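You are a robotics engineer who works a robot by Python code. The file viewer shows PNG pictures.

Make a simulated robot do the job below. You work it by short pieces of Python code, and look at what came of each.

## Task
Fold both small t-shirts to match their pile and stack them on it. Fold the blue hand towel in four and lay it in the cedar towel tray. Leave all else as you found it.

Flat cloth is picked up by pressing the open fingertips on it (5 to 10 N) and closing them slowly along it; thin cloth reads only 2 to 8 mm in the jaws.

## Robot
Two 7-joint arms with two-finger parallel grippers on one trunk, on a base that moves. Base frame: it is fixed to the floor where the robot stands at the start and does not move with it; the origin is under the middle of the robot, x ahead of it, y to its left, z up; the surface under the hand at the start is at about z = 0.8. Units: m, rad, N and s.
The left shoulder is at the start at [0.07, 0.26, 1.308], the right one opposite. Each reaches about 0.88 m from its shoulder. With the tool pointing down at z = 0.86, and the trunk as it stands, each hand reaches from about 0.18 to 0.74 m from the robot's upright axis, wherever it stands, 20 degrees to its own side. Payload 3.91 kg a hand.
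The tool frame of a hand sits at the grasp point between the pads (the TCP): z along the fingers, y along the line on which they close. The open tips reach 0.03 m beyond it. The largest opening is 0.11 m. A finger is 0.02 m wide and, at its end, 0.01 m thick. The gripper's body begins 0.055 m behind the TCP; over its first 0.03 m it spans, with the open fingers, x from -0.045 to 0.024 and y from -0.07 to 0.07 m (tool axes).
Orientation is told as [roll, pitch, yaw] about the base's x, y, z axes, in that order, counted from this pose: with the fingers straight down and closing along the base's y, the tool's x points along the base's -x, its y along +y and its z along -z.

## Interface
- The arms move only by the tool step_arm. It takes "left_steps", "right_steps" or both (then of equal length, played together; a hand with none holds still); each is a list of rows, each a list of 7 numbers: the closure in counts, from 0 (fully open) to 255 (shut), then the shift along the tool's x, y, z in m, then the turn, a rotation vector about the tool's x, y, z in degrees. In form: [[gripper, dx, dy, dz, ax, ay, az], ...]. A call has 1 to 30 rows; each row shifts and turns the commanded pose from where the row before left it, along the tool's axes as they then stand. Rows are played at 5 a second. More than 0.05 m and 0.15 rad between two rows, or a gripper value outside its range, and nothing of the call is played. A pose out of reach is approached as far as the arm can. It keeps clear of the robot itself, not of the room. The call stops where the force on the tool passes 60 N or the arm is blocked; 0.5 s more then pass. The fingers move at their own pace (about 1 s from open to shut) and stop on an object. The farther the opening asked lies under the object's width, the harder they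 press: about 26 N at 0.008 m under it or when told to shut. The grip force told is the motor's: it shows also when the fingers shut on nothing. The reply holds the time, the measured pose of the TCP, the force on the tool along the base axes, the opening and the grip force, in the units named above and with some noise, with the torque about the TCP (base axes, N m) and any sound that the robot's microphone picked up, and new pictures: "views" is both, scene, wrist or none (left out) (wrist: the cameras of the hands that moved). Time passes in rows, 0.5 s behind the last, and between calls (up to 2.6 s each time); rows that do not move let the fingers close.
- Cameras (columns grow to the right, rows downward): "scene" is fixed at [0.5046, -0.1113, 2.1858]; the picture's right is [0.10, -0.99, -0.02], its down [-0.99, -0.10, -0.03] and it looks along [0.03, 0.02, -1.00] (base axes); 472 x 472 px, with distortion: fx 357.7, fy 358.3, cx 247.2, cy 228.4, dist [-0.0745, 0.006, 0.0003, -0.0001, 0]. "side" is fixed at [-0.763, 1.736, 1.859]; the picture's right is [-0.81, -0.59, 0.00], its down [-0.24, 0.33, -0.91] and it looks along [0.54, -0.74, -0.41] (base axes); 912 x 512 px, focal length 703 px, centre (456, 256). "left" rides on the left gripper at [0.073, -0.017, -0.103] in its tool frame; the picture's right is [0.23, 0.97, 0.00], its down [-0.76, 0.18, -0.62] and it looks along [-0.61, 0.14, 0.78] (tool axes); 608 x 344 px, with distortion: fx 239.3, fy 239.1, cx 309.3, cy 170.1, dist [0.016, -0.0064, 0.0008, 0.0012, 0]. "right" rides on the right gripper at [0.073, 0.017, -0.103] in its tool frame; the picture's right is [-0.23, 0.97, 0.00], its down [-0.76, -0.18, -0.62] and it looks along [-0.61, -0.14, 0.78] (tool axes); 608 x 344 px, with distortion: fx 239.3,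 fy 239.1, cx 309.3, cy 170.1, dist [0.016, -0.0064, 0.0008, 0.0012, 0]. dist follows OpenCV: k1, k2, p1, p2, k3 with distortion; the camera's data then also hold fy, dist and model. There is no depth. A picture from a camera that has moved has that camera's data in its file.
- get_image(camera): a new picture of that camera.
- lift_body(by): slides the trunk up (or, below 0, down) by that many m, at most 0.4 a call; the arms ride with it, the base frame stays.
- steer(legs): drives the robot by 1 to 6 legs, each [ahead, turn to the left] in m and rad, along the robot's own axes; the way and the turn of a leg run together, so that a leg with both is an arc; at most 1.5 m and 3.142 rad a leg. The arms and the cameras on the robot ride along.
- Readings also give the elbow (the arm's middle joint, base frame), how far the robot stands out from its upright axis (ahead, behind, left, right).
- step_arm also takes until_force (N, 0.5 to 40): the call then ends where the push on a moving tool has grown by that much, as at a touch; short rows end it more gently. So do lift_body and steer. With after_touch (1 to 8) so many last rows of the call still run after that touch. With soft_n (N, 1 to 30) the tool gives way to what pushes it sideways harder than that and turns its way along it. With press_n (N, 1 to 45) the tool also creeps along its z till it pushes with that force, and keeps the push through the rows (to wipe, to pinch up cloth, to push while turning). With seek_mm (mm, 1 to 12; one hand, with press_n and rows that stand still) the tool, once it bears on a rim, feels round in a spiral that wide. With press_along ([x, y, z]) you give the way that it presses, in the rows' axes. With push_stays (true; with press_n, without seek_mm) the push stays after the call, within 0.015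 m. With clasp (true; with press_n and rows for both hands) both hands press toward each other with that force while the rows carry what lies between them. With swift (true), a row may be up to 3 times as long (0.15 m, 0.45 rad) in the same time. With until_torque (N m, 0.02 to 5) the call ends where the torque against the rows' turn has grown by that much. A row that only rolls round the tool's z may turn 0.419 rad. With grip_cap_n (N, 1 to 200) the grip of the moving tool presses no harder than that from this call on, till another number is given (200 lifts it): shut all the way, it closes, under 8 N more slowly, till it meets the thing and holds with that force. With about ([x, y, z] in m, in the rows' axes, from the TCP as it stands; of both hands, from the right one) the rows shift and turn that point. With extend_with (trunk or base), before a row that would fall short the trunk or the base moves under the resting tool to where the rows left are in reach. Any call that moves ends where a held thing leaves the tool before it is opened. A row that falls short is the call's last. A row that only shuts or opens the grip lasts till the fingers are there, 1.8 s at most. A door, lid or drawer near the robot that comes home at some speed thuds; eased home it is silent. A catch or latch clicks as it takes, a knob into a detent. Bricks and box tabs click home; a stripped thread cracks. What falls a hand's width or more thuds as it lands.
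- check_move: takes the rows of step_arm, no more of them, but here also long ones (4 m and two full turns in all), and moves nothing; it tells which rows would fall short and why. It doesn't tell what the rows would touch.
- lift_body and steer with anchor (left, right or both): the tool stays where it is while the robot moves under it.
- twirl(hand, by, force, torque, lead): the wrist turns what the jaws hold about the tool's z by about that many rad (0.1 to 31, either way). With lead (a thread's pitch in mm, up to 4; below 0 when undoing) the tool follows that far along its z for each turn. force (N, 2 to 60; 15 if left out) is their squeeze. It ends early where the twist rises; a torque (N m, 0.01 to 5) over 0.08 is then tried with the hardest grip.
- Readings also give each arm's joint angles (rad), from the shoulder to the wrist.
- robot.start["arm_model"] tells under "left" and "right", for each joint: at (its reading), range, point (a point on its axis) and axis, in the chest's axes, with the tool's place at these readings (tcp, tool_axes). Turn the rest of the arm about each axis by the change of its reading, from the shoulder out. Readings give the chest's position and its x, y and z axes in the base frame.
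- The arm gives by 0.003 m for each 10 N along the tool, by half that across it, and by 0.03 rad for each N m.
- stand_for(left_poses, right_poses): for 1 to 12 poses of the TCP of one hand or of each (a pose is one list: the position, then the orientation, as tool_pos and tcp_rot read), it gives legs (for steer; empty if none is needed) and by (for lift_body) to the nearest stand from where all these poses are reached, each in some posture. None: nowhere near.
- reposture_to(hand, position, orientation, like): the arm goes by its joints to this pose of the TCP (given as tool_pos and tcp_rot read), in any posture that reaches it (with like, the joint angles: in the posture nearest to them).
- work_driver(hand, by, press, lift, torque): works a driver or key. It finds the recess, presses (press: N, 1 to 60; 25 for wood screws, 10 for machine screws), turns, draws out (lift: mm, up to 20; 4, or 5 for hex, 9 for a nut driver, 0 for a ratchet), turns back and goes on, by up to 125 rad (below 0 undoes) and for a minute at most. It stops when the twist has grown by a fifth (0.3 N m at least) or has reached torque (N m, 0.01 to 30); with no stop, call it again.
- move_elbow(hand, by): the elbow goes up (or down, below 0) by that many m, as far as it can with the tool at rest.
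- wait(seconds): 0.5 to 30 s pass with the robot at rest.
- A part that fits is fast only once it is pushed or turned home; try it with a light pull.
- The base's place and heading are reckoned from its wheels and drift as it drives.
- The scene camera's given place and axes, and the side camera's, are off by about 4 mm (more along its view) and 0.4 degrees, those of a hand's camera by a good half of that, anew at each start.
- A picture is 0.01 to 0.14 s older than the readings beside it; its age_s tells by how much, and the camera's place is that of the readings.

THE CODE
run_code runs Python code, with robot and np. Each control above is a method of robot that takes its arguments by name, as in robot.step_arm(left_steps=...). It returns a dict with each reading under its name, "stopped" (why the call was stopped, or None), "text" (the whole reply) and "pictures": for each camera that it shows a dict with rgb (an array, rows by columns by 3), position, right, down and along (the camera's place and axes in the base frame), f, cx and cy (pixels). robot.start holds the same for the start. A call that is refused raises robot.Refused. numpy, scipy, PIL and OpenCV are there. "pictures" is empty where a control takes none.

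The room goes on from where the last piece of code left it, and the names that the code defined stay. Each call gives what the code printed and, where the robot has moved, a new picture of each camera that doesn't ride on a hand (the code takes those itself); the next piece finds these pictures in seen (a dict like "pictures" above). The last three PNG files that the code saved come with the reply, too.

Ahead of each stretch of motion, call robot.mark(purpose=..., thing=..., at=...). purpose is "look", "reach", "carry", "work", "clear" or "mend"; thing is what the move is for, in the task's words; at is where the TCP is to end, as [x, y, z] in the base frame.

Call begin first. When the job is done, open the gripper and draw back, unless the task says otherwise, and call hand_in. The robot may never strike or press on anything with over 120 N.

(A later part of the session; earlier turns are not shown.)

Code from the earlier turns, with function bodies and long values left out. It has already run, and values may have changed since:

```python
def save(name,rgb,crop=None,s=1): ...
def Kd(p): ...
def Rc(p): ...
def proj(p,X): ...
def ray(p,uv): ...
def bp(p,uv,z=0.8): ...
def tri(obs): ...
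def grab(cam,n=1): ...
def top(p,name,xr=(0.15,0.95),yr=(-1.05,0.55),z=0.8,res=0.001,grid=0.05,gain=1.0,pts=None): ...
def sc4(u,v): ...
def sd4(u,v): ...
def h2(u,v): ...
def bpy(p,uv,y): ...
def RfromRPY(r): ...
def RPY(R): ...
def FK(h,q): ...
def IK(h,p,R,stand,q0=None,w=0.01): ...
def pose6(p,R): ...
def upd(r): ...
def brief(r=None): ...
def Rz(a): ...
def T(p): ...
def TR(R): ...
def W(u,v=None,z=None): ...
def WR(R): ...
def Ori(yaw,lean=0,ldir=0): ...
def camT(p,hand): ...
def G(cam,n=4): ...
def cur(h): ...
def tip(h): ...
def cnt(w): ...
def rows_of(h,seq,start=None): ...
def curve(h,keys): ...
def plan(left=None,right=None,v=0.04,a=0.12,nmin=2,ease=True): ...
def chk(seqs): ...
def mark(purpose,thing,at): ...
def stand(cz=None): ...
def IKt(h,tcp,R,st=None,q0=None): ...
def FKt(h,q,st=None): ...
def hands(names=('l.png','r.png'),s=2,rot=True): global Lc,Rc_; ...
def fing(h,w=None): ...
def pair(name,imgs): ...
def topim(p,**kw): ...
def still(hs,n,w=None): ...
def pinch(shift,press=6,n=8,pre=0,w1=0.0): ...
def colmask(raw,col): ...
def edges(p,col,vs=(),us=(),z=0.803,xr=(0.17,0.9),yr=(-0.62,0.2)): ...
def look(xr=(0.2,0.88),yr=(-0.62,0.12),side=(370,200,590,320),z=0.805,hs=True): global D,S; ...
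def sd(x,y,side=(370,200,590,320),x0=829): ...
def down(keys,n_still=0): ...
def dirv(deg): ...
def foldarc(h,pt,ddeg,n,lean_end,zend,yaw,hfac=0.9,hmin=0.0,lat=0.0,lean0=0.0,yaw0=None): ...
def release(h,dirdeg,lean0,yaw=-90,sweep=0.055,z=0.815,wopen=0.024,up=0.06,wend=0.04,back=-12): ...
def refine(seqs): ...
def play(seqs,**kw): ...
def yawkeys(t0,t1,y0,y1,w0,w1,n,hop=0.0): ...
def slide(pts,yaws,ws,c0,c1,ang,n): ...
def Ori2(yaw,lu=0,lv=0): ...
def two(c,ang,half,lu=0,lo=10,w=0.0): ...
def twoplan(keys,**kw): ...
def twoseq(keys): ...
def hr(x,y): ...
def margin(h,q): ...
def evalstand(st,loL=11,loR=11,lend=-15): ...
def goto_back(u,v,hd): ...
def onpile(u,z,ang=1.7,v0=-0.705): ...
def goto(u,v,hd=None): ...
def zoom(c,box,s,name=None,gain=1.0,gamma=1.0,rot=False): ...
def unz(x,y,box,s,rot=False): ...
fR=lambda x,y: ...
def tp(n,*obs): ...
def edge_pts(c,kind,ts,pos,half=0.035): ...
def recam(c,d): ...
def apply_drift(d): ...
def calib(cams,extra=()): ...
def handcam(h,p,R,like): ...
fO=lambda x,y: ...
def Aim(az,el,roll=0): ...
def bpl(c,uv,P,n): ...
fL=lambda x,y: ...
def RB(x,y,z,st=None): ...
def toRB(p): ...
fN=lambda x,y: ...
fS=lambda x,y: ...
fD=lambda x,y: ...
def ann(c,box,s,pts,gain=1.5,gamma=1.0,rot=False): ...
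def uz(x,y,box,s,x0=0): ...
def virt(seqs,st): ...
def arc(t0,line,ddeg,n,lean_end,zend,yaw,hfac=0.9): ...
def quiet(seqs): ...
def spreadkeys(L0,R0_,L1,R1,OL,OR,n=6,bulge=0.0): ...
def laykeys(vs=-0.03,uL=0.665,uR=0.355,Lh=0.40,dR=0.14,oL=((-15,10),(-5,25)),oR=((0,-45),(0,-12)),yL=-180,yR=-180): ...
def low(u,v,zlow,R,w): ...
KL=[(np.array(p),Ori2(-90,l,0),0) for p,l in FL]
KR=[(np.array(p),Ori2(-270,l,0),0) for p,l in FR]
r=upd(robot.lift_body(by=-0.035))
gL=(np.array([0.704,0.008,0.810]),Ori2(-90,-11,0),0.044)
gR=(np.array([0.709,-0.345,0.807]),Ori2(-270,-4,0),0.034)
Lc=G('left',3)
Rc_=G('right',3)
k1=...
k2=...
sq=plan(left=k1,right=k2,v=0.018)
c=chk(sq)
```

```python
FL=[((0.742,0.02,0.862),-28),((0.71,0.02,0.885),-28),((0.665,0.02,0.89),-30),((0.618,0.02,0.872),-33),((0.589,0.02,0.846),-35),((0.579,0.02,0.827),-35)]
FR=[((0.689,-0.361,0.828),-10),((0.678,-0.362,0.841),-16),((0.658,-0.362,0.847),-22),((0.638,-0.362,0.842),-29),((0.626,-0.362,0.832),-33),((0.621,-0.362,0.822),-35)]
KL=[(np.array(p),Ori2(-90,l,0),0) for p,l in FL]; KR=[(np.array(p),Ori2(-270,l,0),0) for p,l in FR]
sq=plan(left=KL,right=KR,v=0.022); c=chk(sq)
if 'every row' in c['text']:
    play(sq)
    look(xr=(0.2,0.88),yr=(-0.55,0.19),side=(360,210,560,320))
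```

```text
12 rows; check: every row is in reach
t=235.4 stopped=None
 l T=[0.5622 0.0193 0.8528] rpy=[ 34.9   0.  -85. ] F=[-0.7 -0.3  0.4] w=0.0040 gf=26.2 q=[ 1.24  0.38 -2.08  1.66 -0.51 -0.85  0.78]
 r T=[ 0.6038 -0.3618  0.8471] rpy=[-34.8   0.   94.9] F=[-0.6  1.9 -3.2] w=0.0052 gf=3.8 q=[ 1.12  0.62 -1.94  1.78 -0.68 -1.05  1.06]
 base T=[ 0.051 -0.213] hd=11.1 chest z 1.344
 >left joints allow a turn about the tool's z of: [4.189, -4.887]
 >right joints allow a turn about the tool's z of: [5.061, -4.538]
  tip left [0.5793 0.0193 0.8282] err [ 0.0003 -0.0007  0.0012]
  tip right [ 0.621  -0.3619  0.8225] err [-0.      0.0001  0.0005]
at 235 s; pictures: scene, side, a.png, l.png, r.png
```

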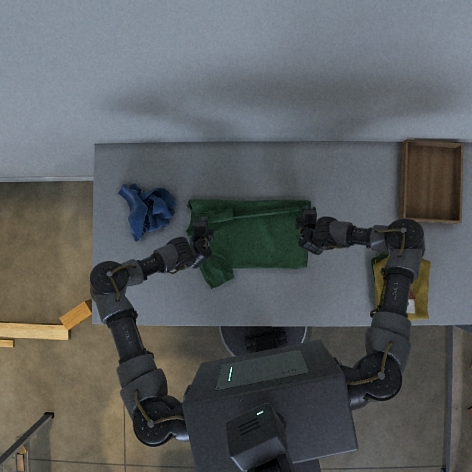

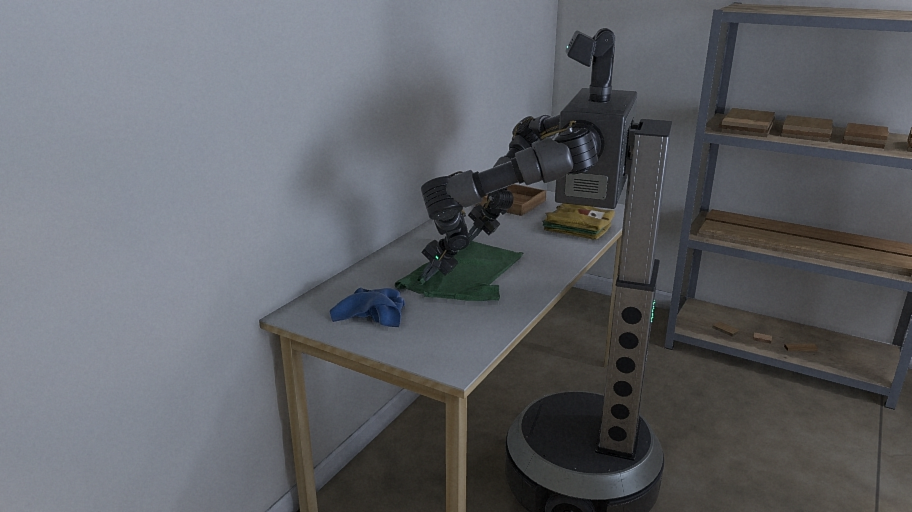

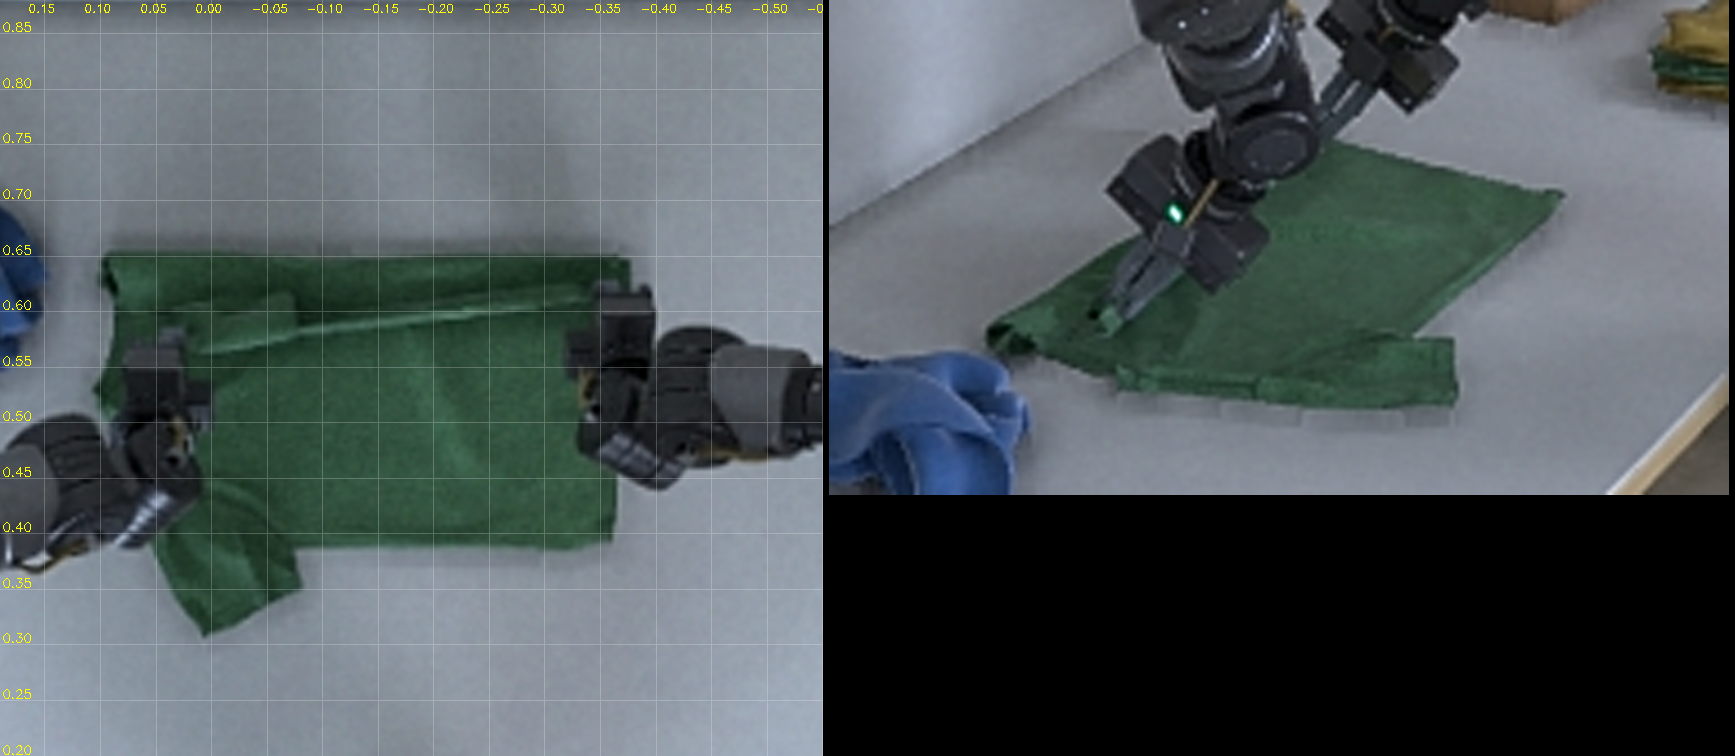

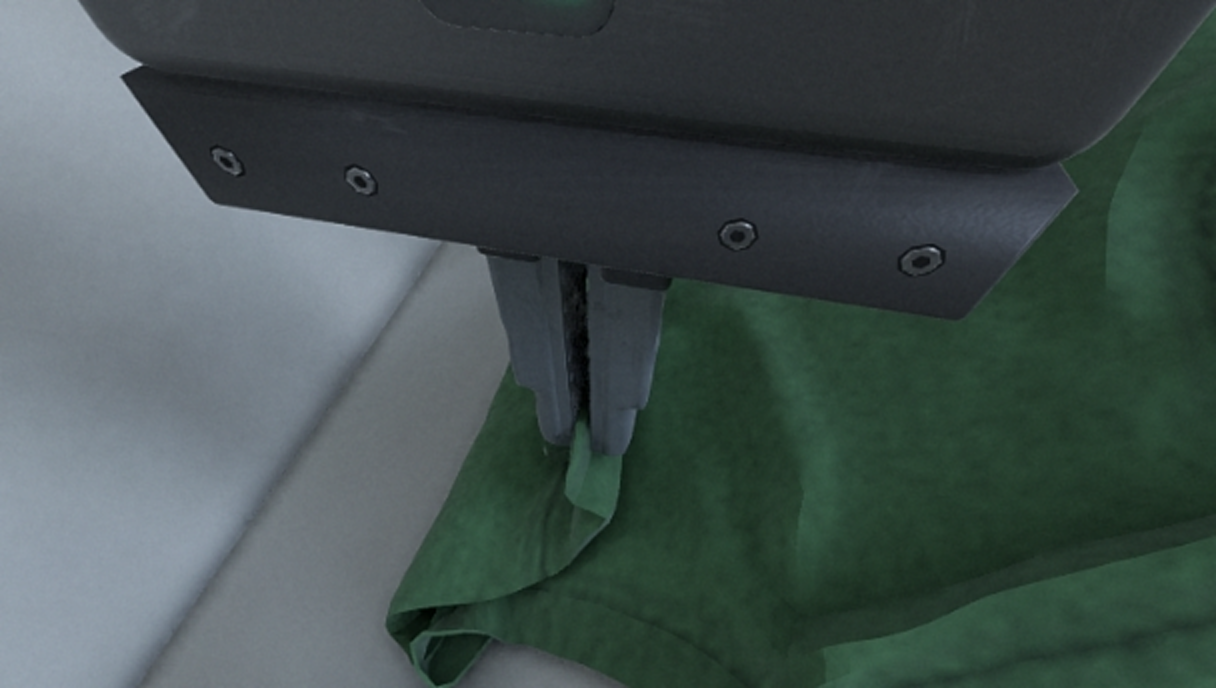

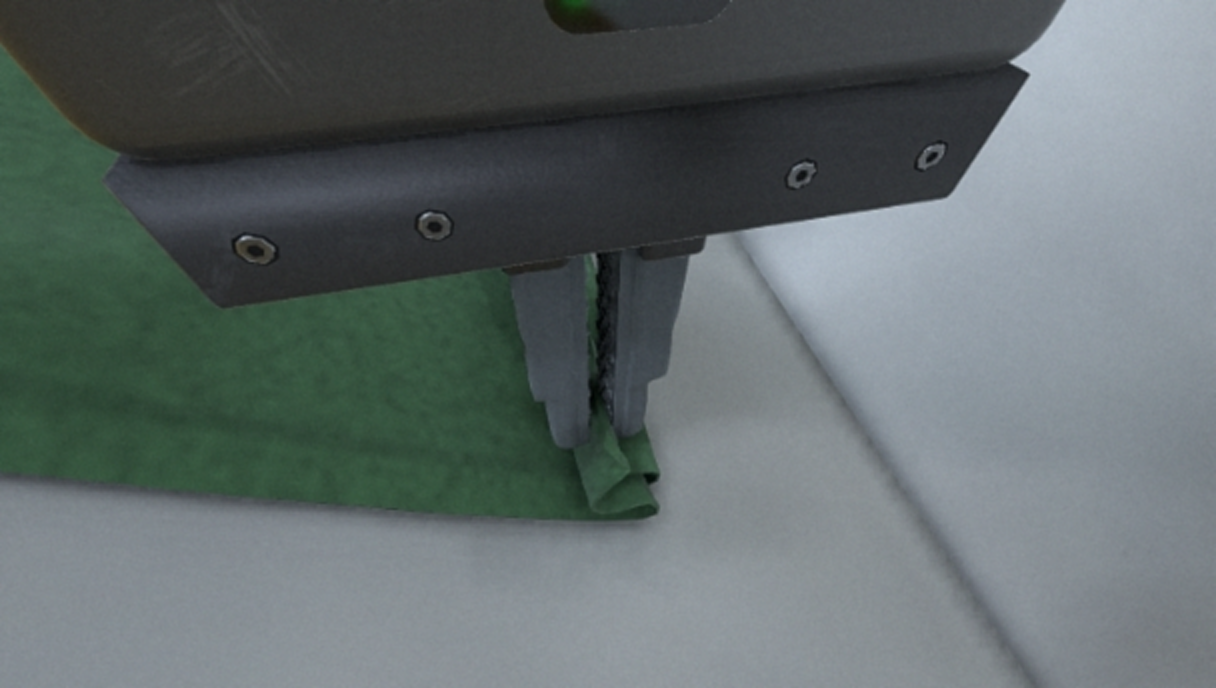

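```python
tl=tip('left'); tr=tip('right')
sq=plan(left=[(tl+[0.012,0,0.003],None,0),(tl+[0.026,0,0.0],None,0)],right=[(tr+[0,0.001,0],None,0),(tr+[0.001,0.002,0],None,0)],v=0.012)
play(sq)
S=G('scene',6); edges(S,'g',vs=(0.07,0.0,-0.1,-0.2,-0.3),z=0.812)
sq={'left':release('left',180,35,yaw=-90,sweep=0.05,z=0.821),'right':release('right',180,35,yaw=-270,sweep=0.042,z=0.815)}
c=chk(sq)
```

```text
t=236.7 stopped=None
 l T=[0.588  0.0196 0.8529] rpy=[ 34.9   0.1 -85. ] F=[-1.  -0.1  0.3] w=0.0040 gf=26.2 q=[ 1.25  0.34 -2.08  1.57 -0.5  -0.78  0.77]
 r T=[ 0.6044 -0.3594  0.8466] rpy=[-34.8   0.   94.9] F=[-0.3  1.5 -2.7] w=0.0052 gf=3.1 q=[ 1.12  0.62 -1.94  1.78 -0.69 -1.05  1.06]
 base T=[ 0.051 -0.213] hd=11.1 chest z 1.344
 >left joints allow a turn about the tool's z of: [4.189, -4.712]
 >right joints allow a turn about the tool's z of: [5.061, -4.538]
  tip left [0.6052 0.0197 0.8283] err [-0.0002  0.0004  0.0001]
  tip right [ 0.6215 -0.3594  0.822 ] err [-0.0005  0.0005 -0.0005]
  v=0.070 u from 0.606 to 0.650
  v=0.000 u from 0.313 to 0.651
  v=-0.100 u from 0.391 to 0.645
  v=-0.200 u from 0.392 to 0.648
  v=-0.300 u from 0.389 to 0.646
11 rows; check: every row is in reach
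at 237 s; pictures: scene, side
```

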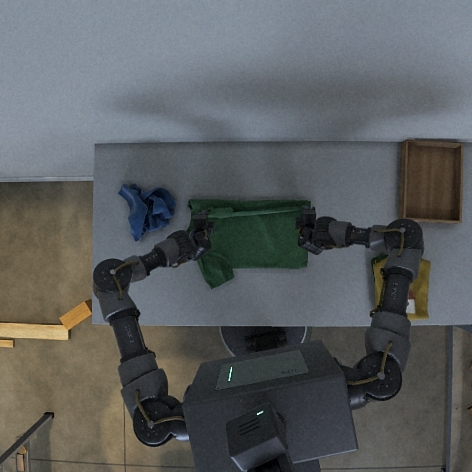

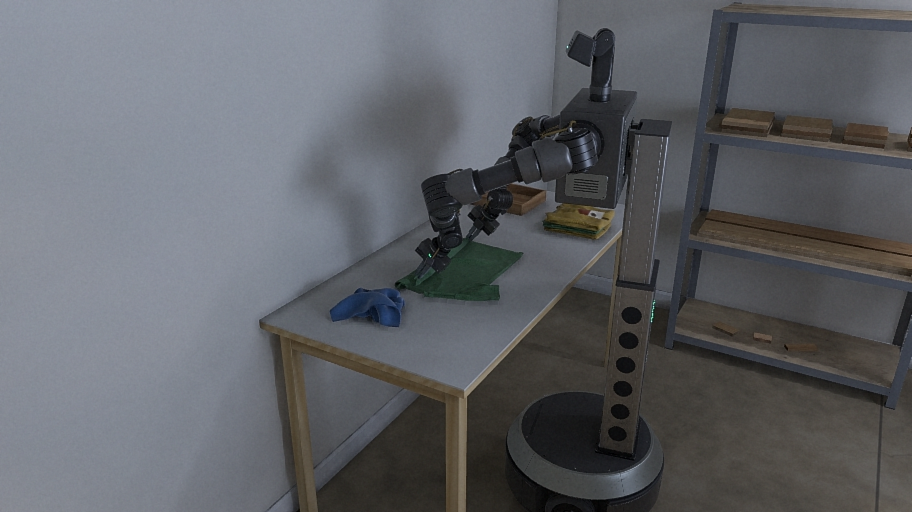

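```python
FL=[((0.632,0.02,0.86),-33),((0.685,0.02,0.877),-30),((0.728,0.02,0.858),-30),((0.70,0.02,0.868),-30),((0.655,0.02,0.866),-33),((0.624,0.02,0.846),-37),((0.613,0.02,0.829),-40)]
KL=[(np.array(p),Ori2(-90,l,0),0) for p,l in FL]
sq=plan(left=KL,v=0.022); c=chk(sq)
if 'every row' in c['text']:
    mark('mend','green t-shirt',FL[-1][0]); play(sq)
    look(xr=(0.2,0.88),yr=(-0.55,0.19),side=(360,210,560,320)); edges(S,'g',vs=(0.08,0.0,-0.1,-0.2,-0.3),z=0.812)
```

```text
15 rows; check: every row is in reach
t=240.1 stopped=None
 l T=[0.5935 0.0198 0.8519] rpy=[ 40.1   0.  -85. ] F=[-0.6 -0.1  0.6] w=0.0040 gf=25.5 q=[ 1.24  0.35 -2.14  1.57 -0.33 -0.85  0.68]
 r T=[ 0.6043 -0.3595  0.8467] rpy=[-34.8   0.   94.9] F=[ 0.   1.1 -3.2] w=0.0052 gf=3.3 q=[ 1.12  0.62 -1.94  1.78 -0.69 -1.05  1.06]
 base T=[ 0.051 -0.213] hd=11.1 chest z 1.345
 >left joints allow a turn about the tool's z of: [4.014, -4.712]
  tip left [0.6129 0.0198 0.829 ] err [-0.0001 -0.0002 -0.    ]
  v=0.080 u from 0.544 to 0.668
  v=0.000 u from 0.314 to 0.665
  v=-0.100 u from 0.391 to 0.654
  v=-0.200 u from 0.392 to 0.654
  v=-0.300 u from 0.389 to 0.651
at 240 s; pictures: scene, side, a.png, l.png, r.png
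```

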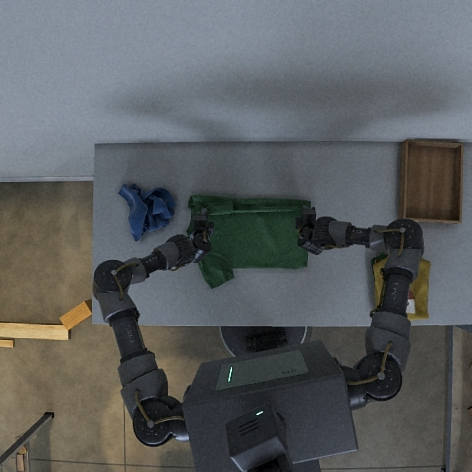

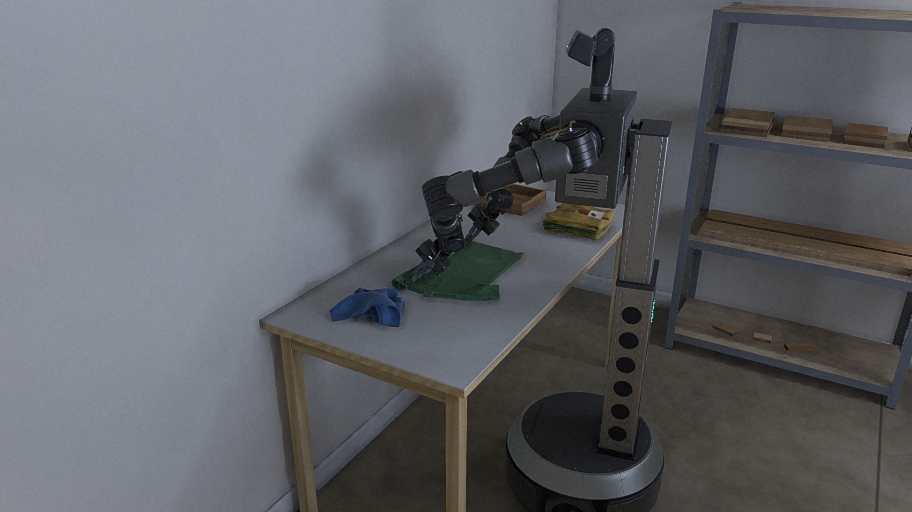

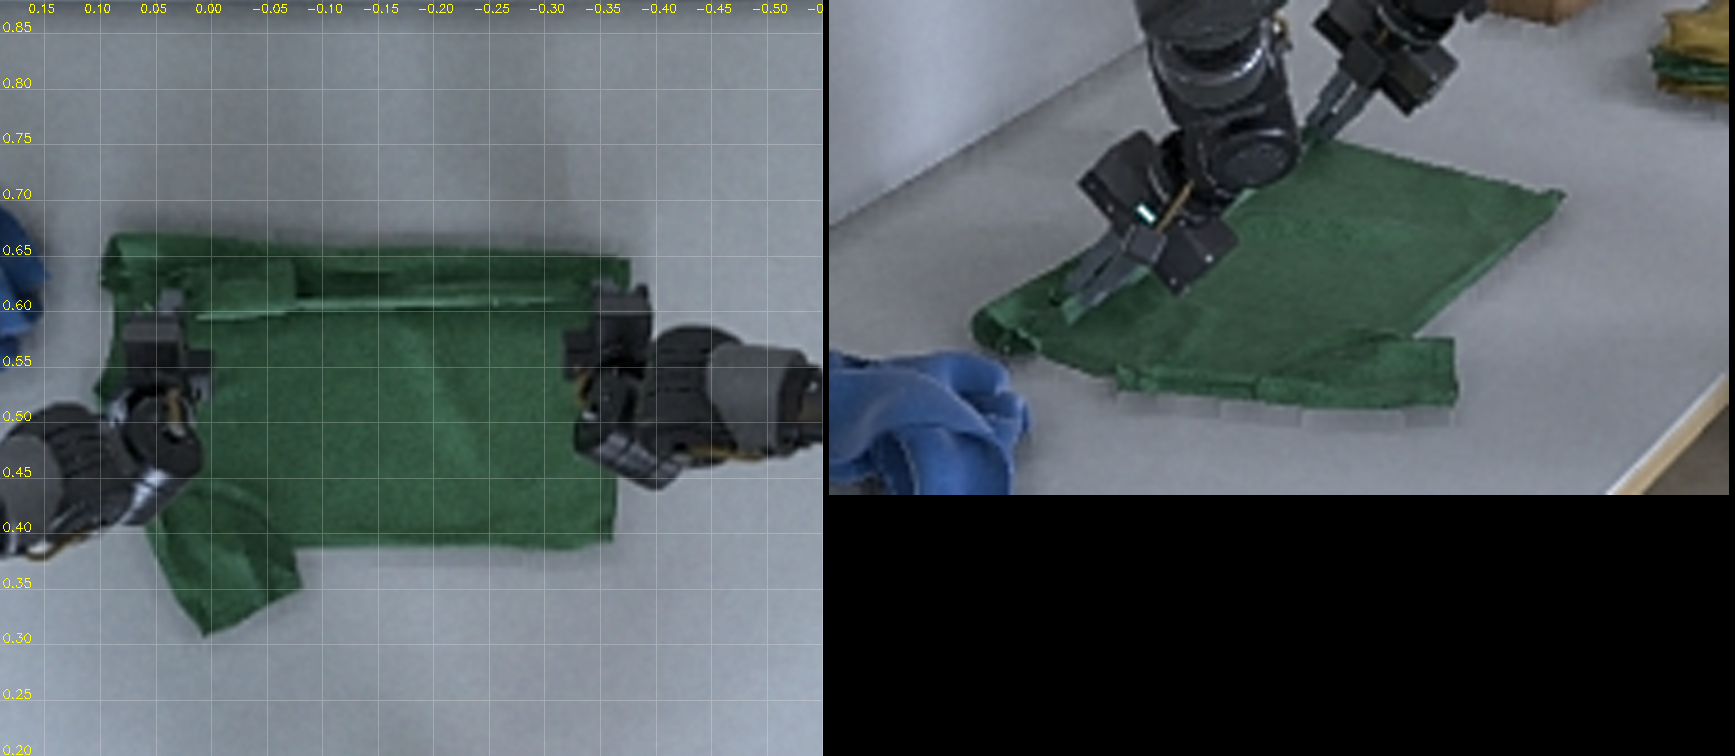

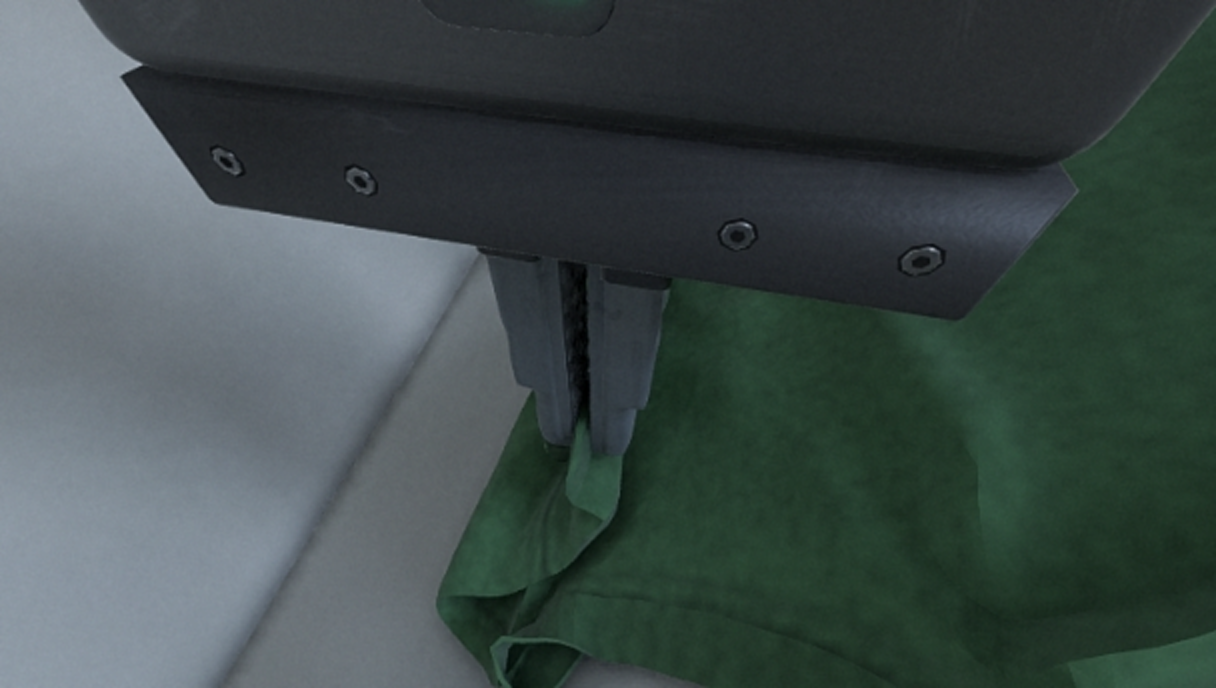

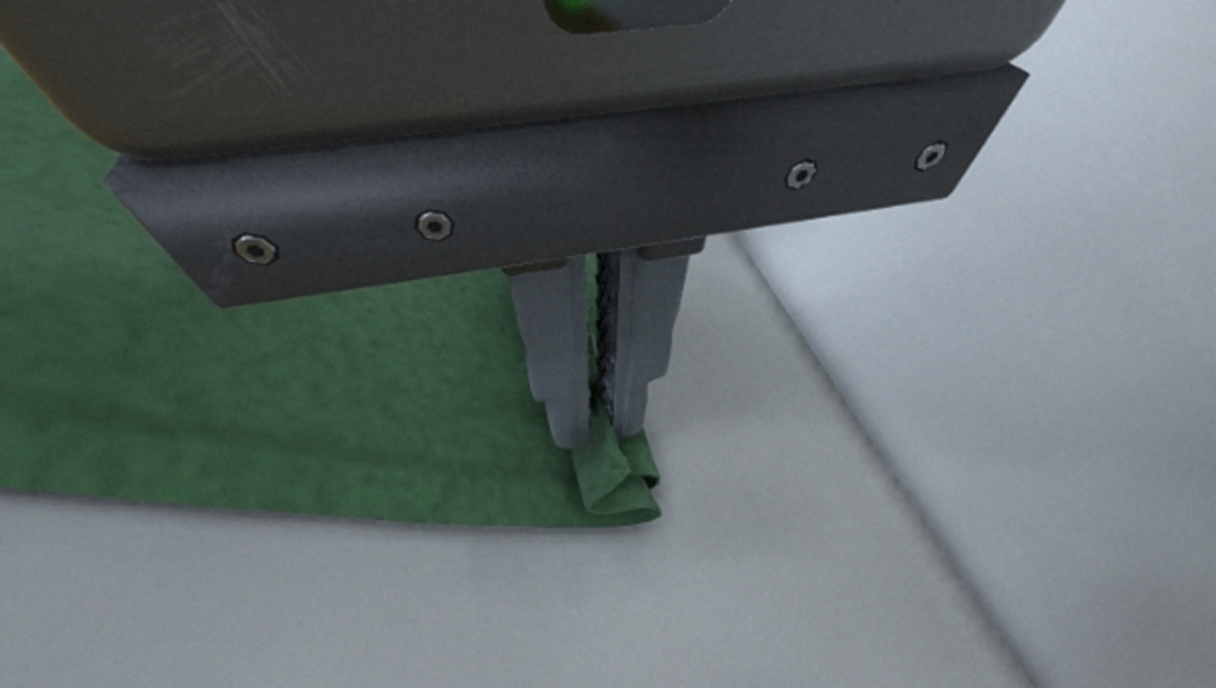

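```python
sq={'left':release('left',180,40,yaw=-90,sweep=0.062,z=0.819,up=0.07),'right':release('right',180,35,yaw=-270,sweep=0.045,z=0.815,up=0.07)}
c=chk(sq)
if 'every row' in c['text']:
    mark('clear','green t-shirt',sq['left'][-1][0]); play(sq)
    look(xr=(0.2,0.88),yr=(-0.55,0.19),side=(360,210,560,320)); edges(S,'g',vs=(0.08,0.0,-0.1,-0.2,-0.3),z=0.812)
```

```text
11 rows; check: every row is in reach
t=243.4 stopped=None
 l T=[0.5344 0.0204 0.9216] rpy=[  0.4  -0.3 -85.1] F=[-1.   0.6  0. ] w=0.0400 gf=0.0 q=[ 1.4   0.28 -1.87  1.51 -1.21 -0.15  1.02]
 r T=[ 0.5591 -0.3596  0.9171] rpy=[-0.3  0.  95. ] F=[ 0.2  1.3 -3.9] w=0.0403 gf=0.1 q=[ 1.33  0.6  -1.81  1.79 -1.25 -0.27  1.37]
 base T=[ 0.051 -0.213] hd=11.1 chest z 1.345
 >left joints allow a turn about the tool's z of: [4.189, -2.094]
 >right joints allow a turn about the tool's z of: [1.571, -4.538]
  tip left [0.5346 0.0202 0.8916] err [0.0004 0.0004 0.0001]
  tip right [ 0.5592 -0.3596  0.8871] err [-0.0005 -0.0001 -0.0004]
  v=0.080 u from 0.603 to 0.668
  v=0.000 u from 0.314 to 0.666
  v=-0.100 u from 0.391 to 0.657
  v=-0.200 u from 0.392 to 0.655
  v=-0.300 u from 0.389 to 0.651
at 243 s; pictures: scene, side, a.png, l.png, r.png
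```

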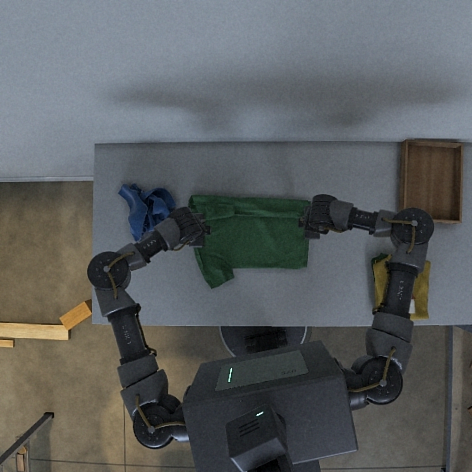

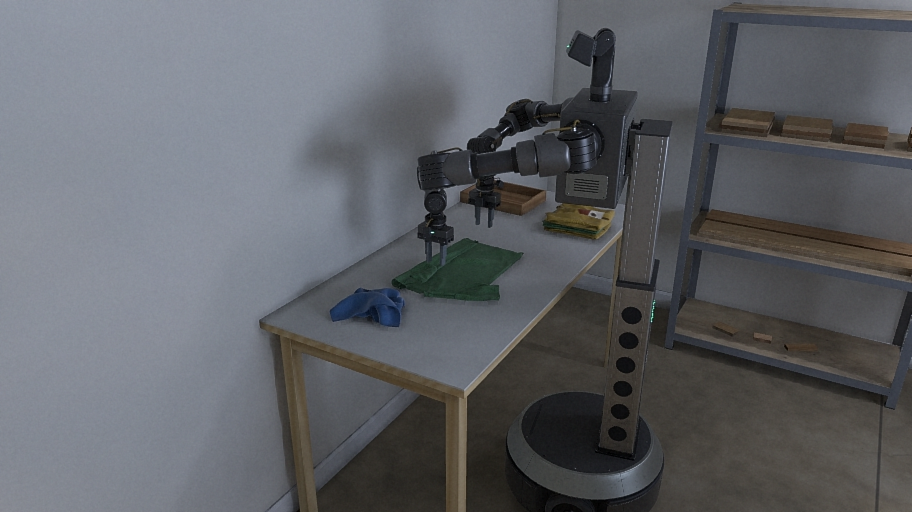

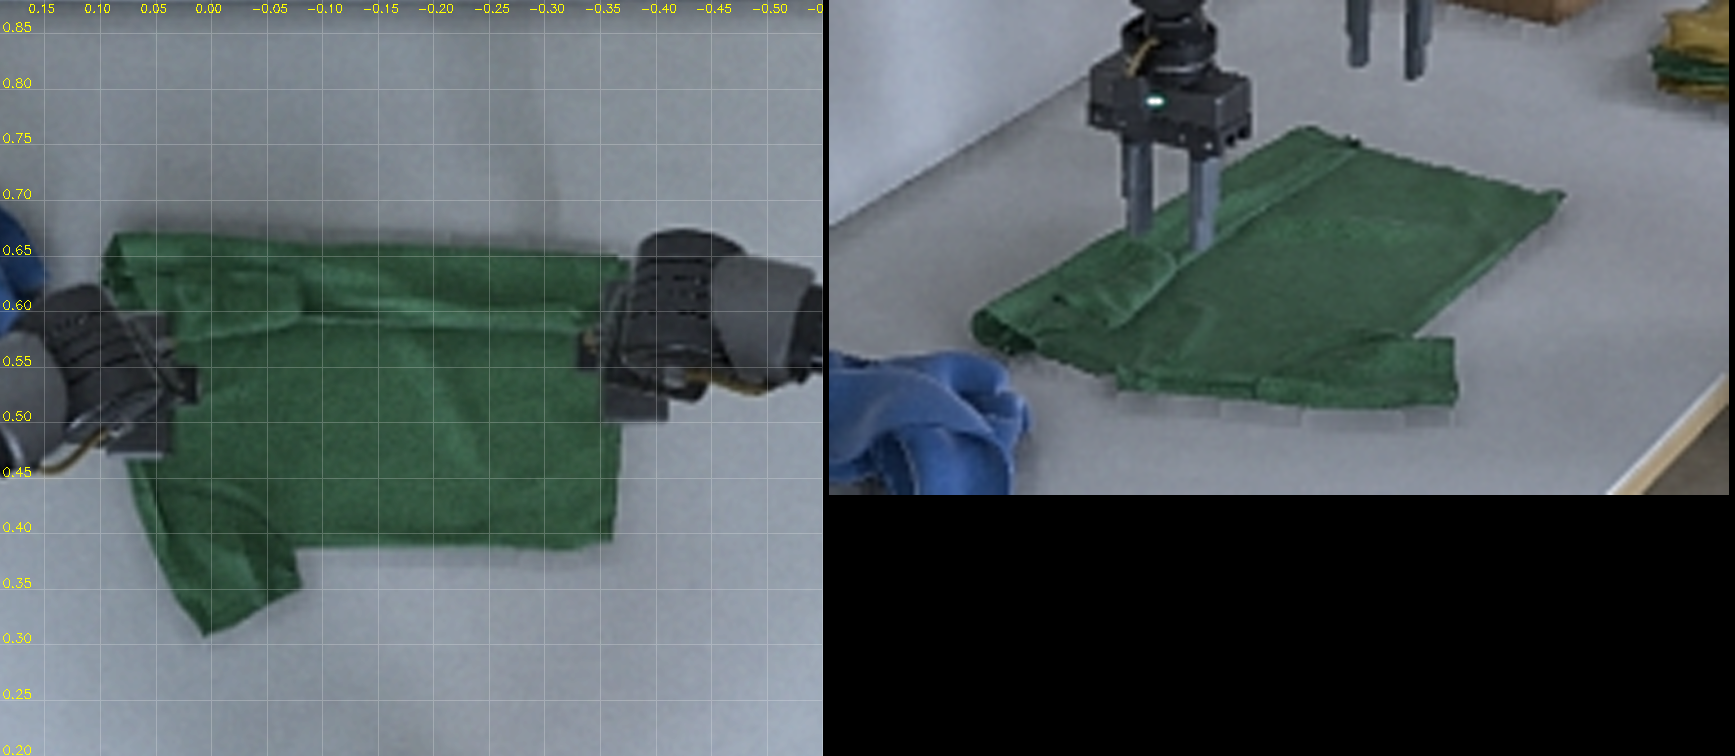

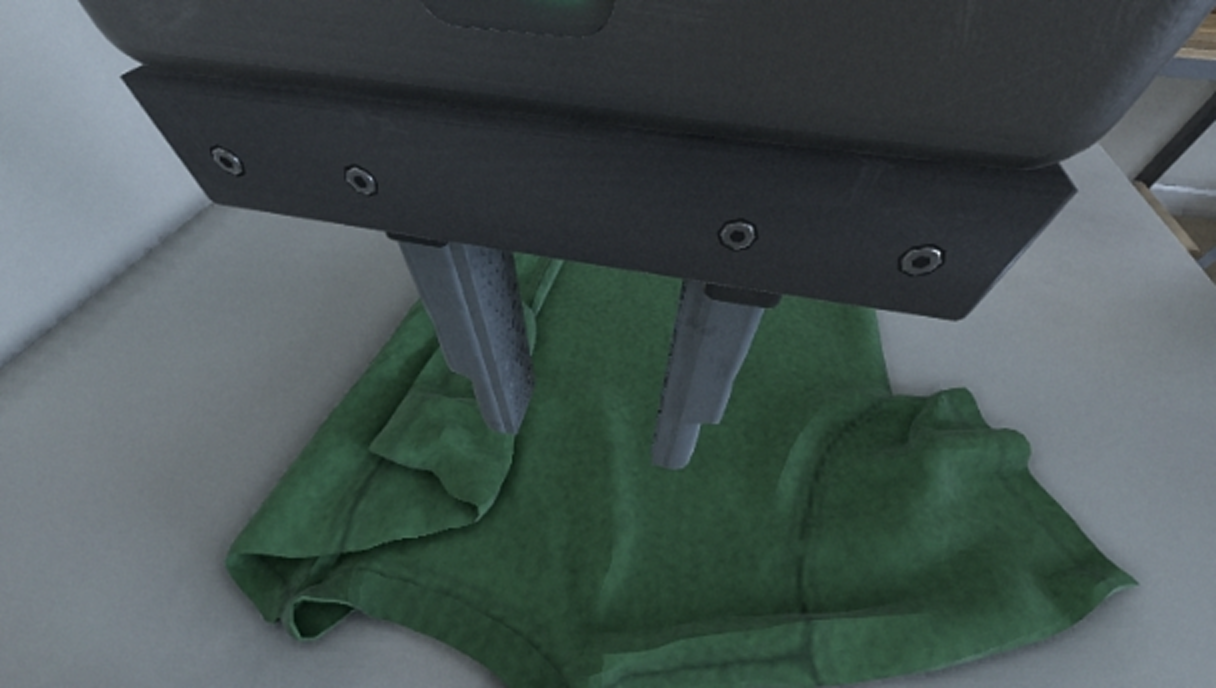

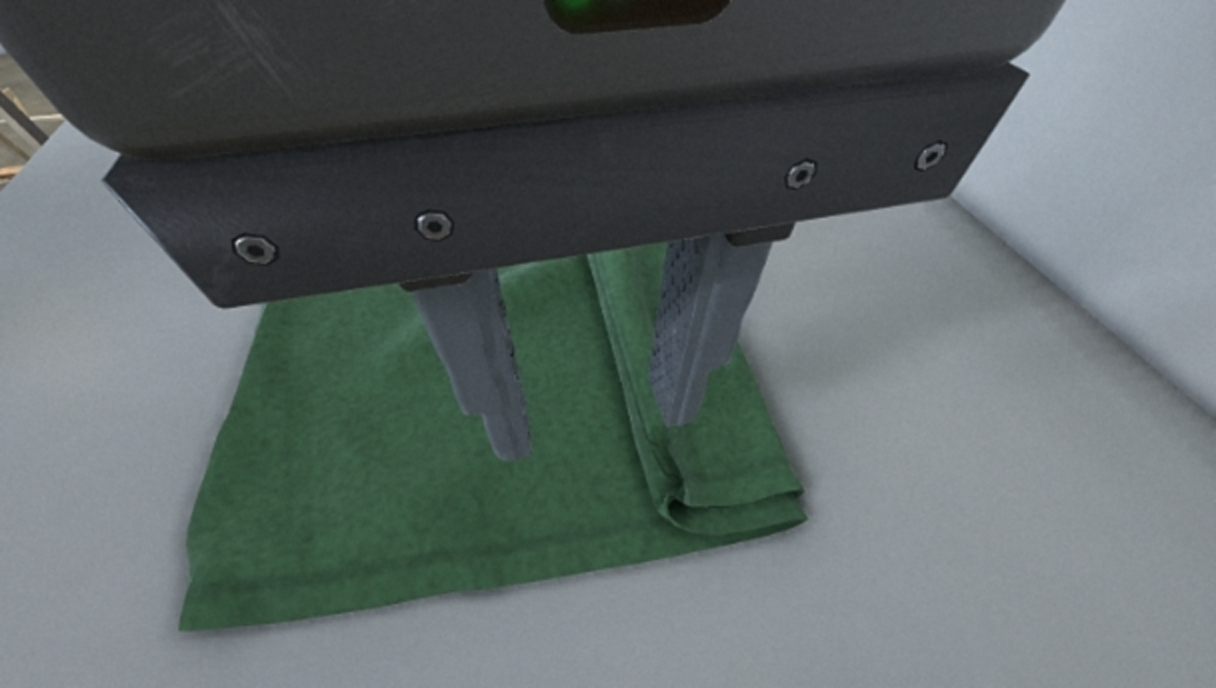

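```python
mark('reach','green t-shirt',(0.335,-0.008,0.805))
r=upd(robot.steer(legs=[[0.08,float(np.radians(-11.1))]])); brief(r)
Lc=G('left',3); Rc_=G('right',3); d=calib([Lc,Rc_])
kL=[(np.array([0.47,-0.03,0.895]),Ori2(-80,0,3),0.038),(np.array([0.335,0.0,0.865]),Ori2(-68,0,4),0.036)]
kR=[(np.array([0.50,-0.39,0.89]),Ori2(-270,0,-2),0.036),(np.array([0.405,-0.35,0.86]),Ori2(-270,0,-3),0.034)]
sq=plan(left=kL,right=kR,v=0.04); c=chk(sq)
if 'every row' in c['text']:
    play(sq); Lc=G('left',4); Rc_=G('right',4); S=G('scene',10); d=calib([Lc,Rc_])
    pair('l.png',[topim(Lc,xr=(0.24,0.50),yr=(-0.14,0.10),res=0.0004,z=0.808,gain=1.7,grid=0.02,pts=fing('left')),topim(Rc_,xr=(0.30,0.56),yr=(-0.42,-0.2),res=0.0004,z=0.808,gain=1.7,grid=0.02,pts=fing('right'))])
    pair('a.png',[topim(S,xr=(0.24,0.74),yr=(-0.45,0.15),res=0.0006,z=0.81,gain=2.0)])
```

```text
t=244.9 stopped=None
 l T=[ 0.6533 -0.0706  0.92  ] rpy=[  0.   -0.1 -96.4] F=[-0.7  0.7  0. ] w=0.0400 gf=0.0 q=[ 1.4   0.28 -1.87  1.51 -1.21 -0.14  1.02]
 r T=[ 0.6043 -0.4483  0.9154] rpy=[ 0.   0.  83.8] F=[ 0.4  1.6 -4.6] w=0.0403 gf=0.1 q=[ 1.33  0.6  -1.8   1.79 -1.25 -0.27  1.37]
 base T=[ 0.133 -0.203] hd=-0.3 chest z 1.345
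drift [0.001 0.   ] 0.16 1 0 0.0
10 rows; check: every row is in reach
t=247.5 stopped=None
 l T=[0.3324 0.0037 0.8956] rpy=[ -1.7  -3.9 -62.9] F=[-0.2  0.7 -0.2] w=0.0371 gf=0.1 q=[ 1.19  0.35 -2.29  2.5  -1.25 -0.93  2.49]
 r T=[ 0.4027 -0.35    0.891 ] rpy=[ 0.  -2.7 94.8] F=[ 1.1  1.9 -4.9] w=0.0344 gf=0.0 q=[ 1.25  0.27 -2.1   2.29 -1.24 -0.66  1.99]
 base T=[ 0.133 -0.204] hd=-0.2 chest z 1.345
 >left joints allow a turn about the tool's z of: [5.585, -0.524]
 >right joints allow a turn about the tool's z of: [1.047, -4.887]
  tip left [0.3323 0.0015 0.8657] err [-0.0027  0.0015  0.0007]
  tip right [ 0.4027 -0.3485  0.861 ] err [-0.0023  0.0015  0.001 ]
drift [-0.0055  0.    ] 0.2 5 0 0.0002
at 248 s; pictures: scene, side, l.png, a.png
```

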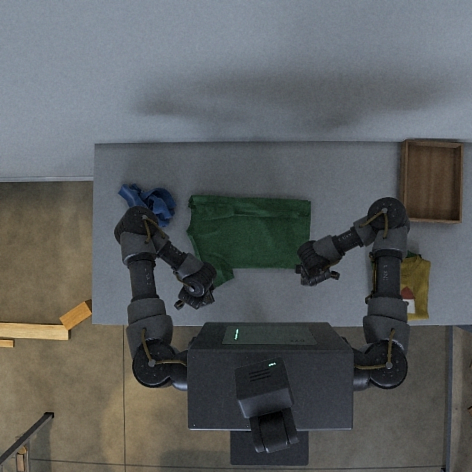

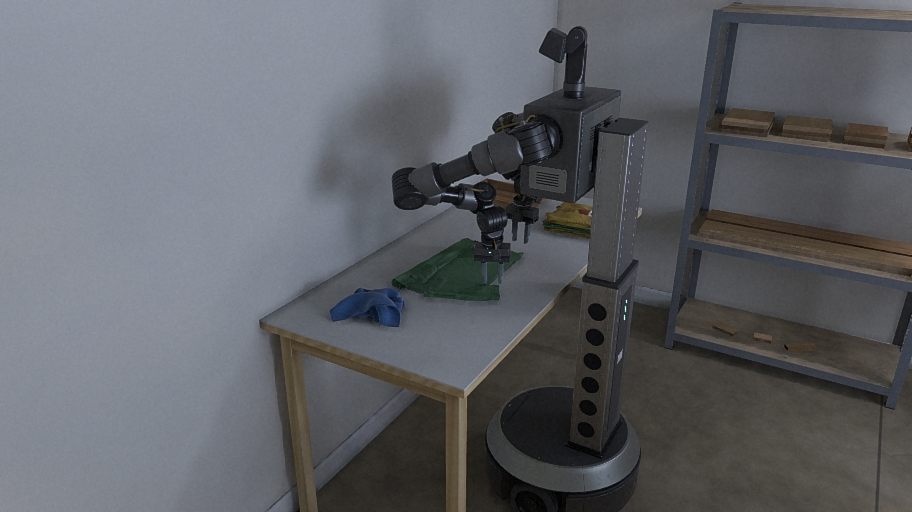

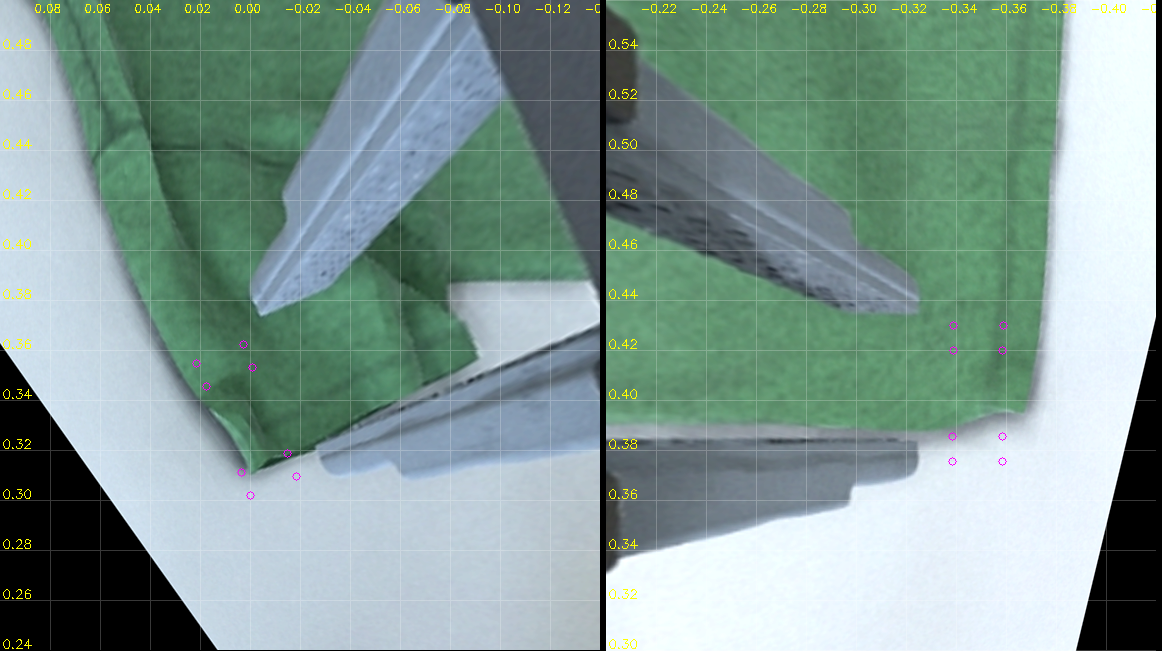

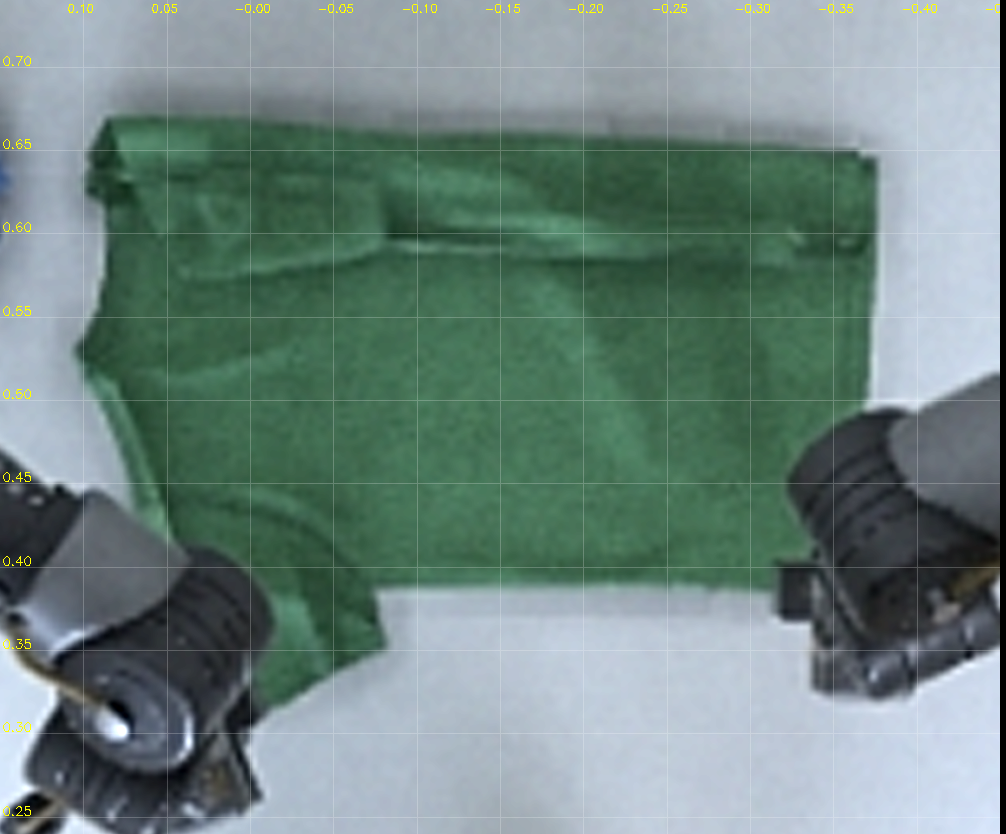

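```python
gL=(np.array([0.333,-0.012,0.807]),Ori2(-70,0,2),0.036); gR=(np.array([0.405,-0.353,0.807]),Ori2(-270,0,0),0.034)
sq=plan(left=[(gL[0]+[0,0.002,0.02],gL[1],gL[2]),gL],right=[(gR[0]+[0,0,0.02],gR[1],gR[2]),gR],v=0.02)
c=chk(sq)
if 'every row' in c['text']:
    play(sq)
    pinch({'left':0.017*dirv(20),'right':(0.016,0,0)},press=5,n=7,pre=5)
    Lc=G('left',3); Rc_=G('right',3)
    pair('a.png',[zoom(Lc,(170,130,440,344),3,None,1.7,rot=True),zoom(Rc_,(170,130,440,344),3,None,1.7,rot=True)])
```

```text
5 rows; check: every row is in reach
t=249.2 stopped=None
 l T=[ 0.334  -0.011   0.8365] rpy=[ -0.5  -1.8 -64.9] F=[-0.6  0.4  0.2] w=0.0340 gf=0.2 q=[ 1.05  0.37 -2.24  2.27 -1.16 -0.93  2.21]
 r T=[ 0.4048 -0.3537  0.8369] rpy=[-0.2 -0.2 95.1] F=[ 0.8  1.7 -4.6] w=0.0344 gf=0.0 q=[ 1.13  0.28 -2.13  2.1  -1.18 -0.7   1.8 ]
 base T=[ 0.133 -0.204] hd=-0.2 chest z 1.345
 >left joints allow a turn about the tool's z of: [5.236, -0.698]
 >right joints allow a turn about the tool's z of: [1.222, -4.887]
  tip left [ 0.334  -0.0119  0.8065] err [ 0.001   0.0001 -0.0005]
  tip right [ 0.4049 -0.3535  0.8069] err [-0.0001 -0.0005 -0.0001]
t=252.1 stopped=None
 l T=[ 0.3478 -0.0061  0.8324] rpy=[ -0.3  -1.8 -64.9] F=[-2.  -0.1  5.6] w=0.0043 gf=4.5 q=[ 1.05  0.42 -2.21  2.24 -1.11 -0.9   2.1 ]
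 r T=[ 0.4198 -0.3525  0.8329] rpy=[-0.2 -0.2 95.5] F=[-1.3  1.7  4.5] w=0.0027 gf=26.5 q=[ 1.14  0.3  -2.1   2.06 -1.15 -0.67  1.72]
 base T=[ 0.133 -0.204] hd=-0.2 chest z 1.345
 >left joints allow a turn about the tool's z of: [5.061, -0.873]
 >right joints allow a turn about the tool's z of: [1.222, -4.712]
[array([ 0.3479, -0.007 ,  0.8024]), array([ 0.4199, -0.3523,  0.8029])]
at 252 s; pictures: scene, side, a.png
```

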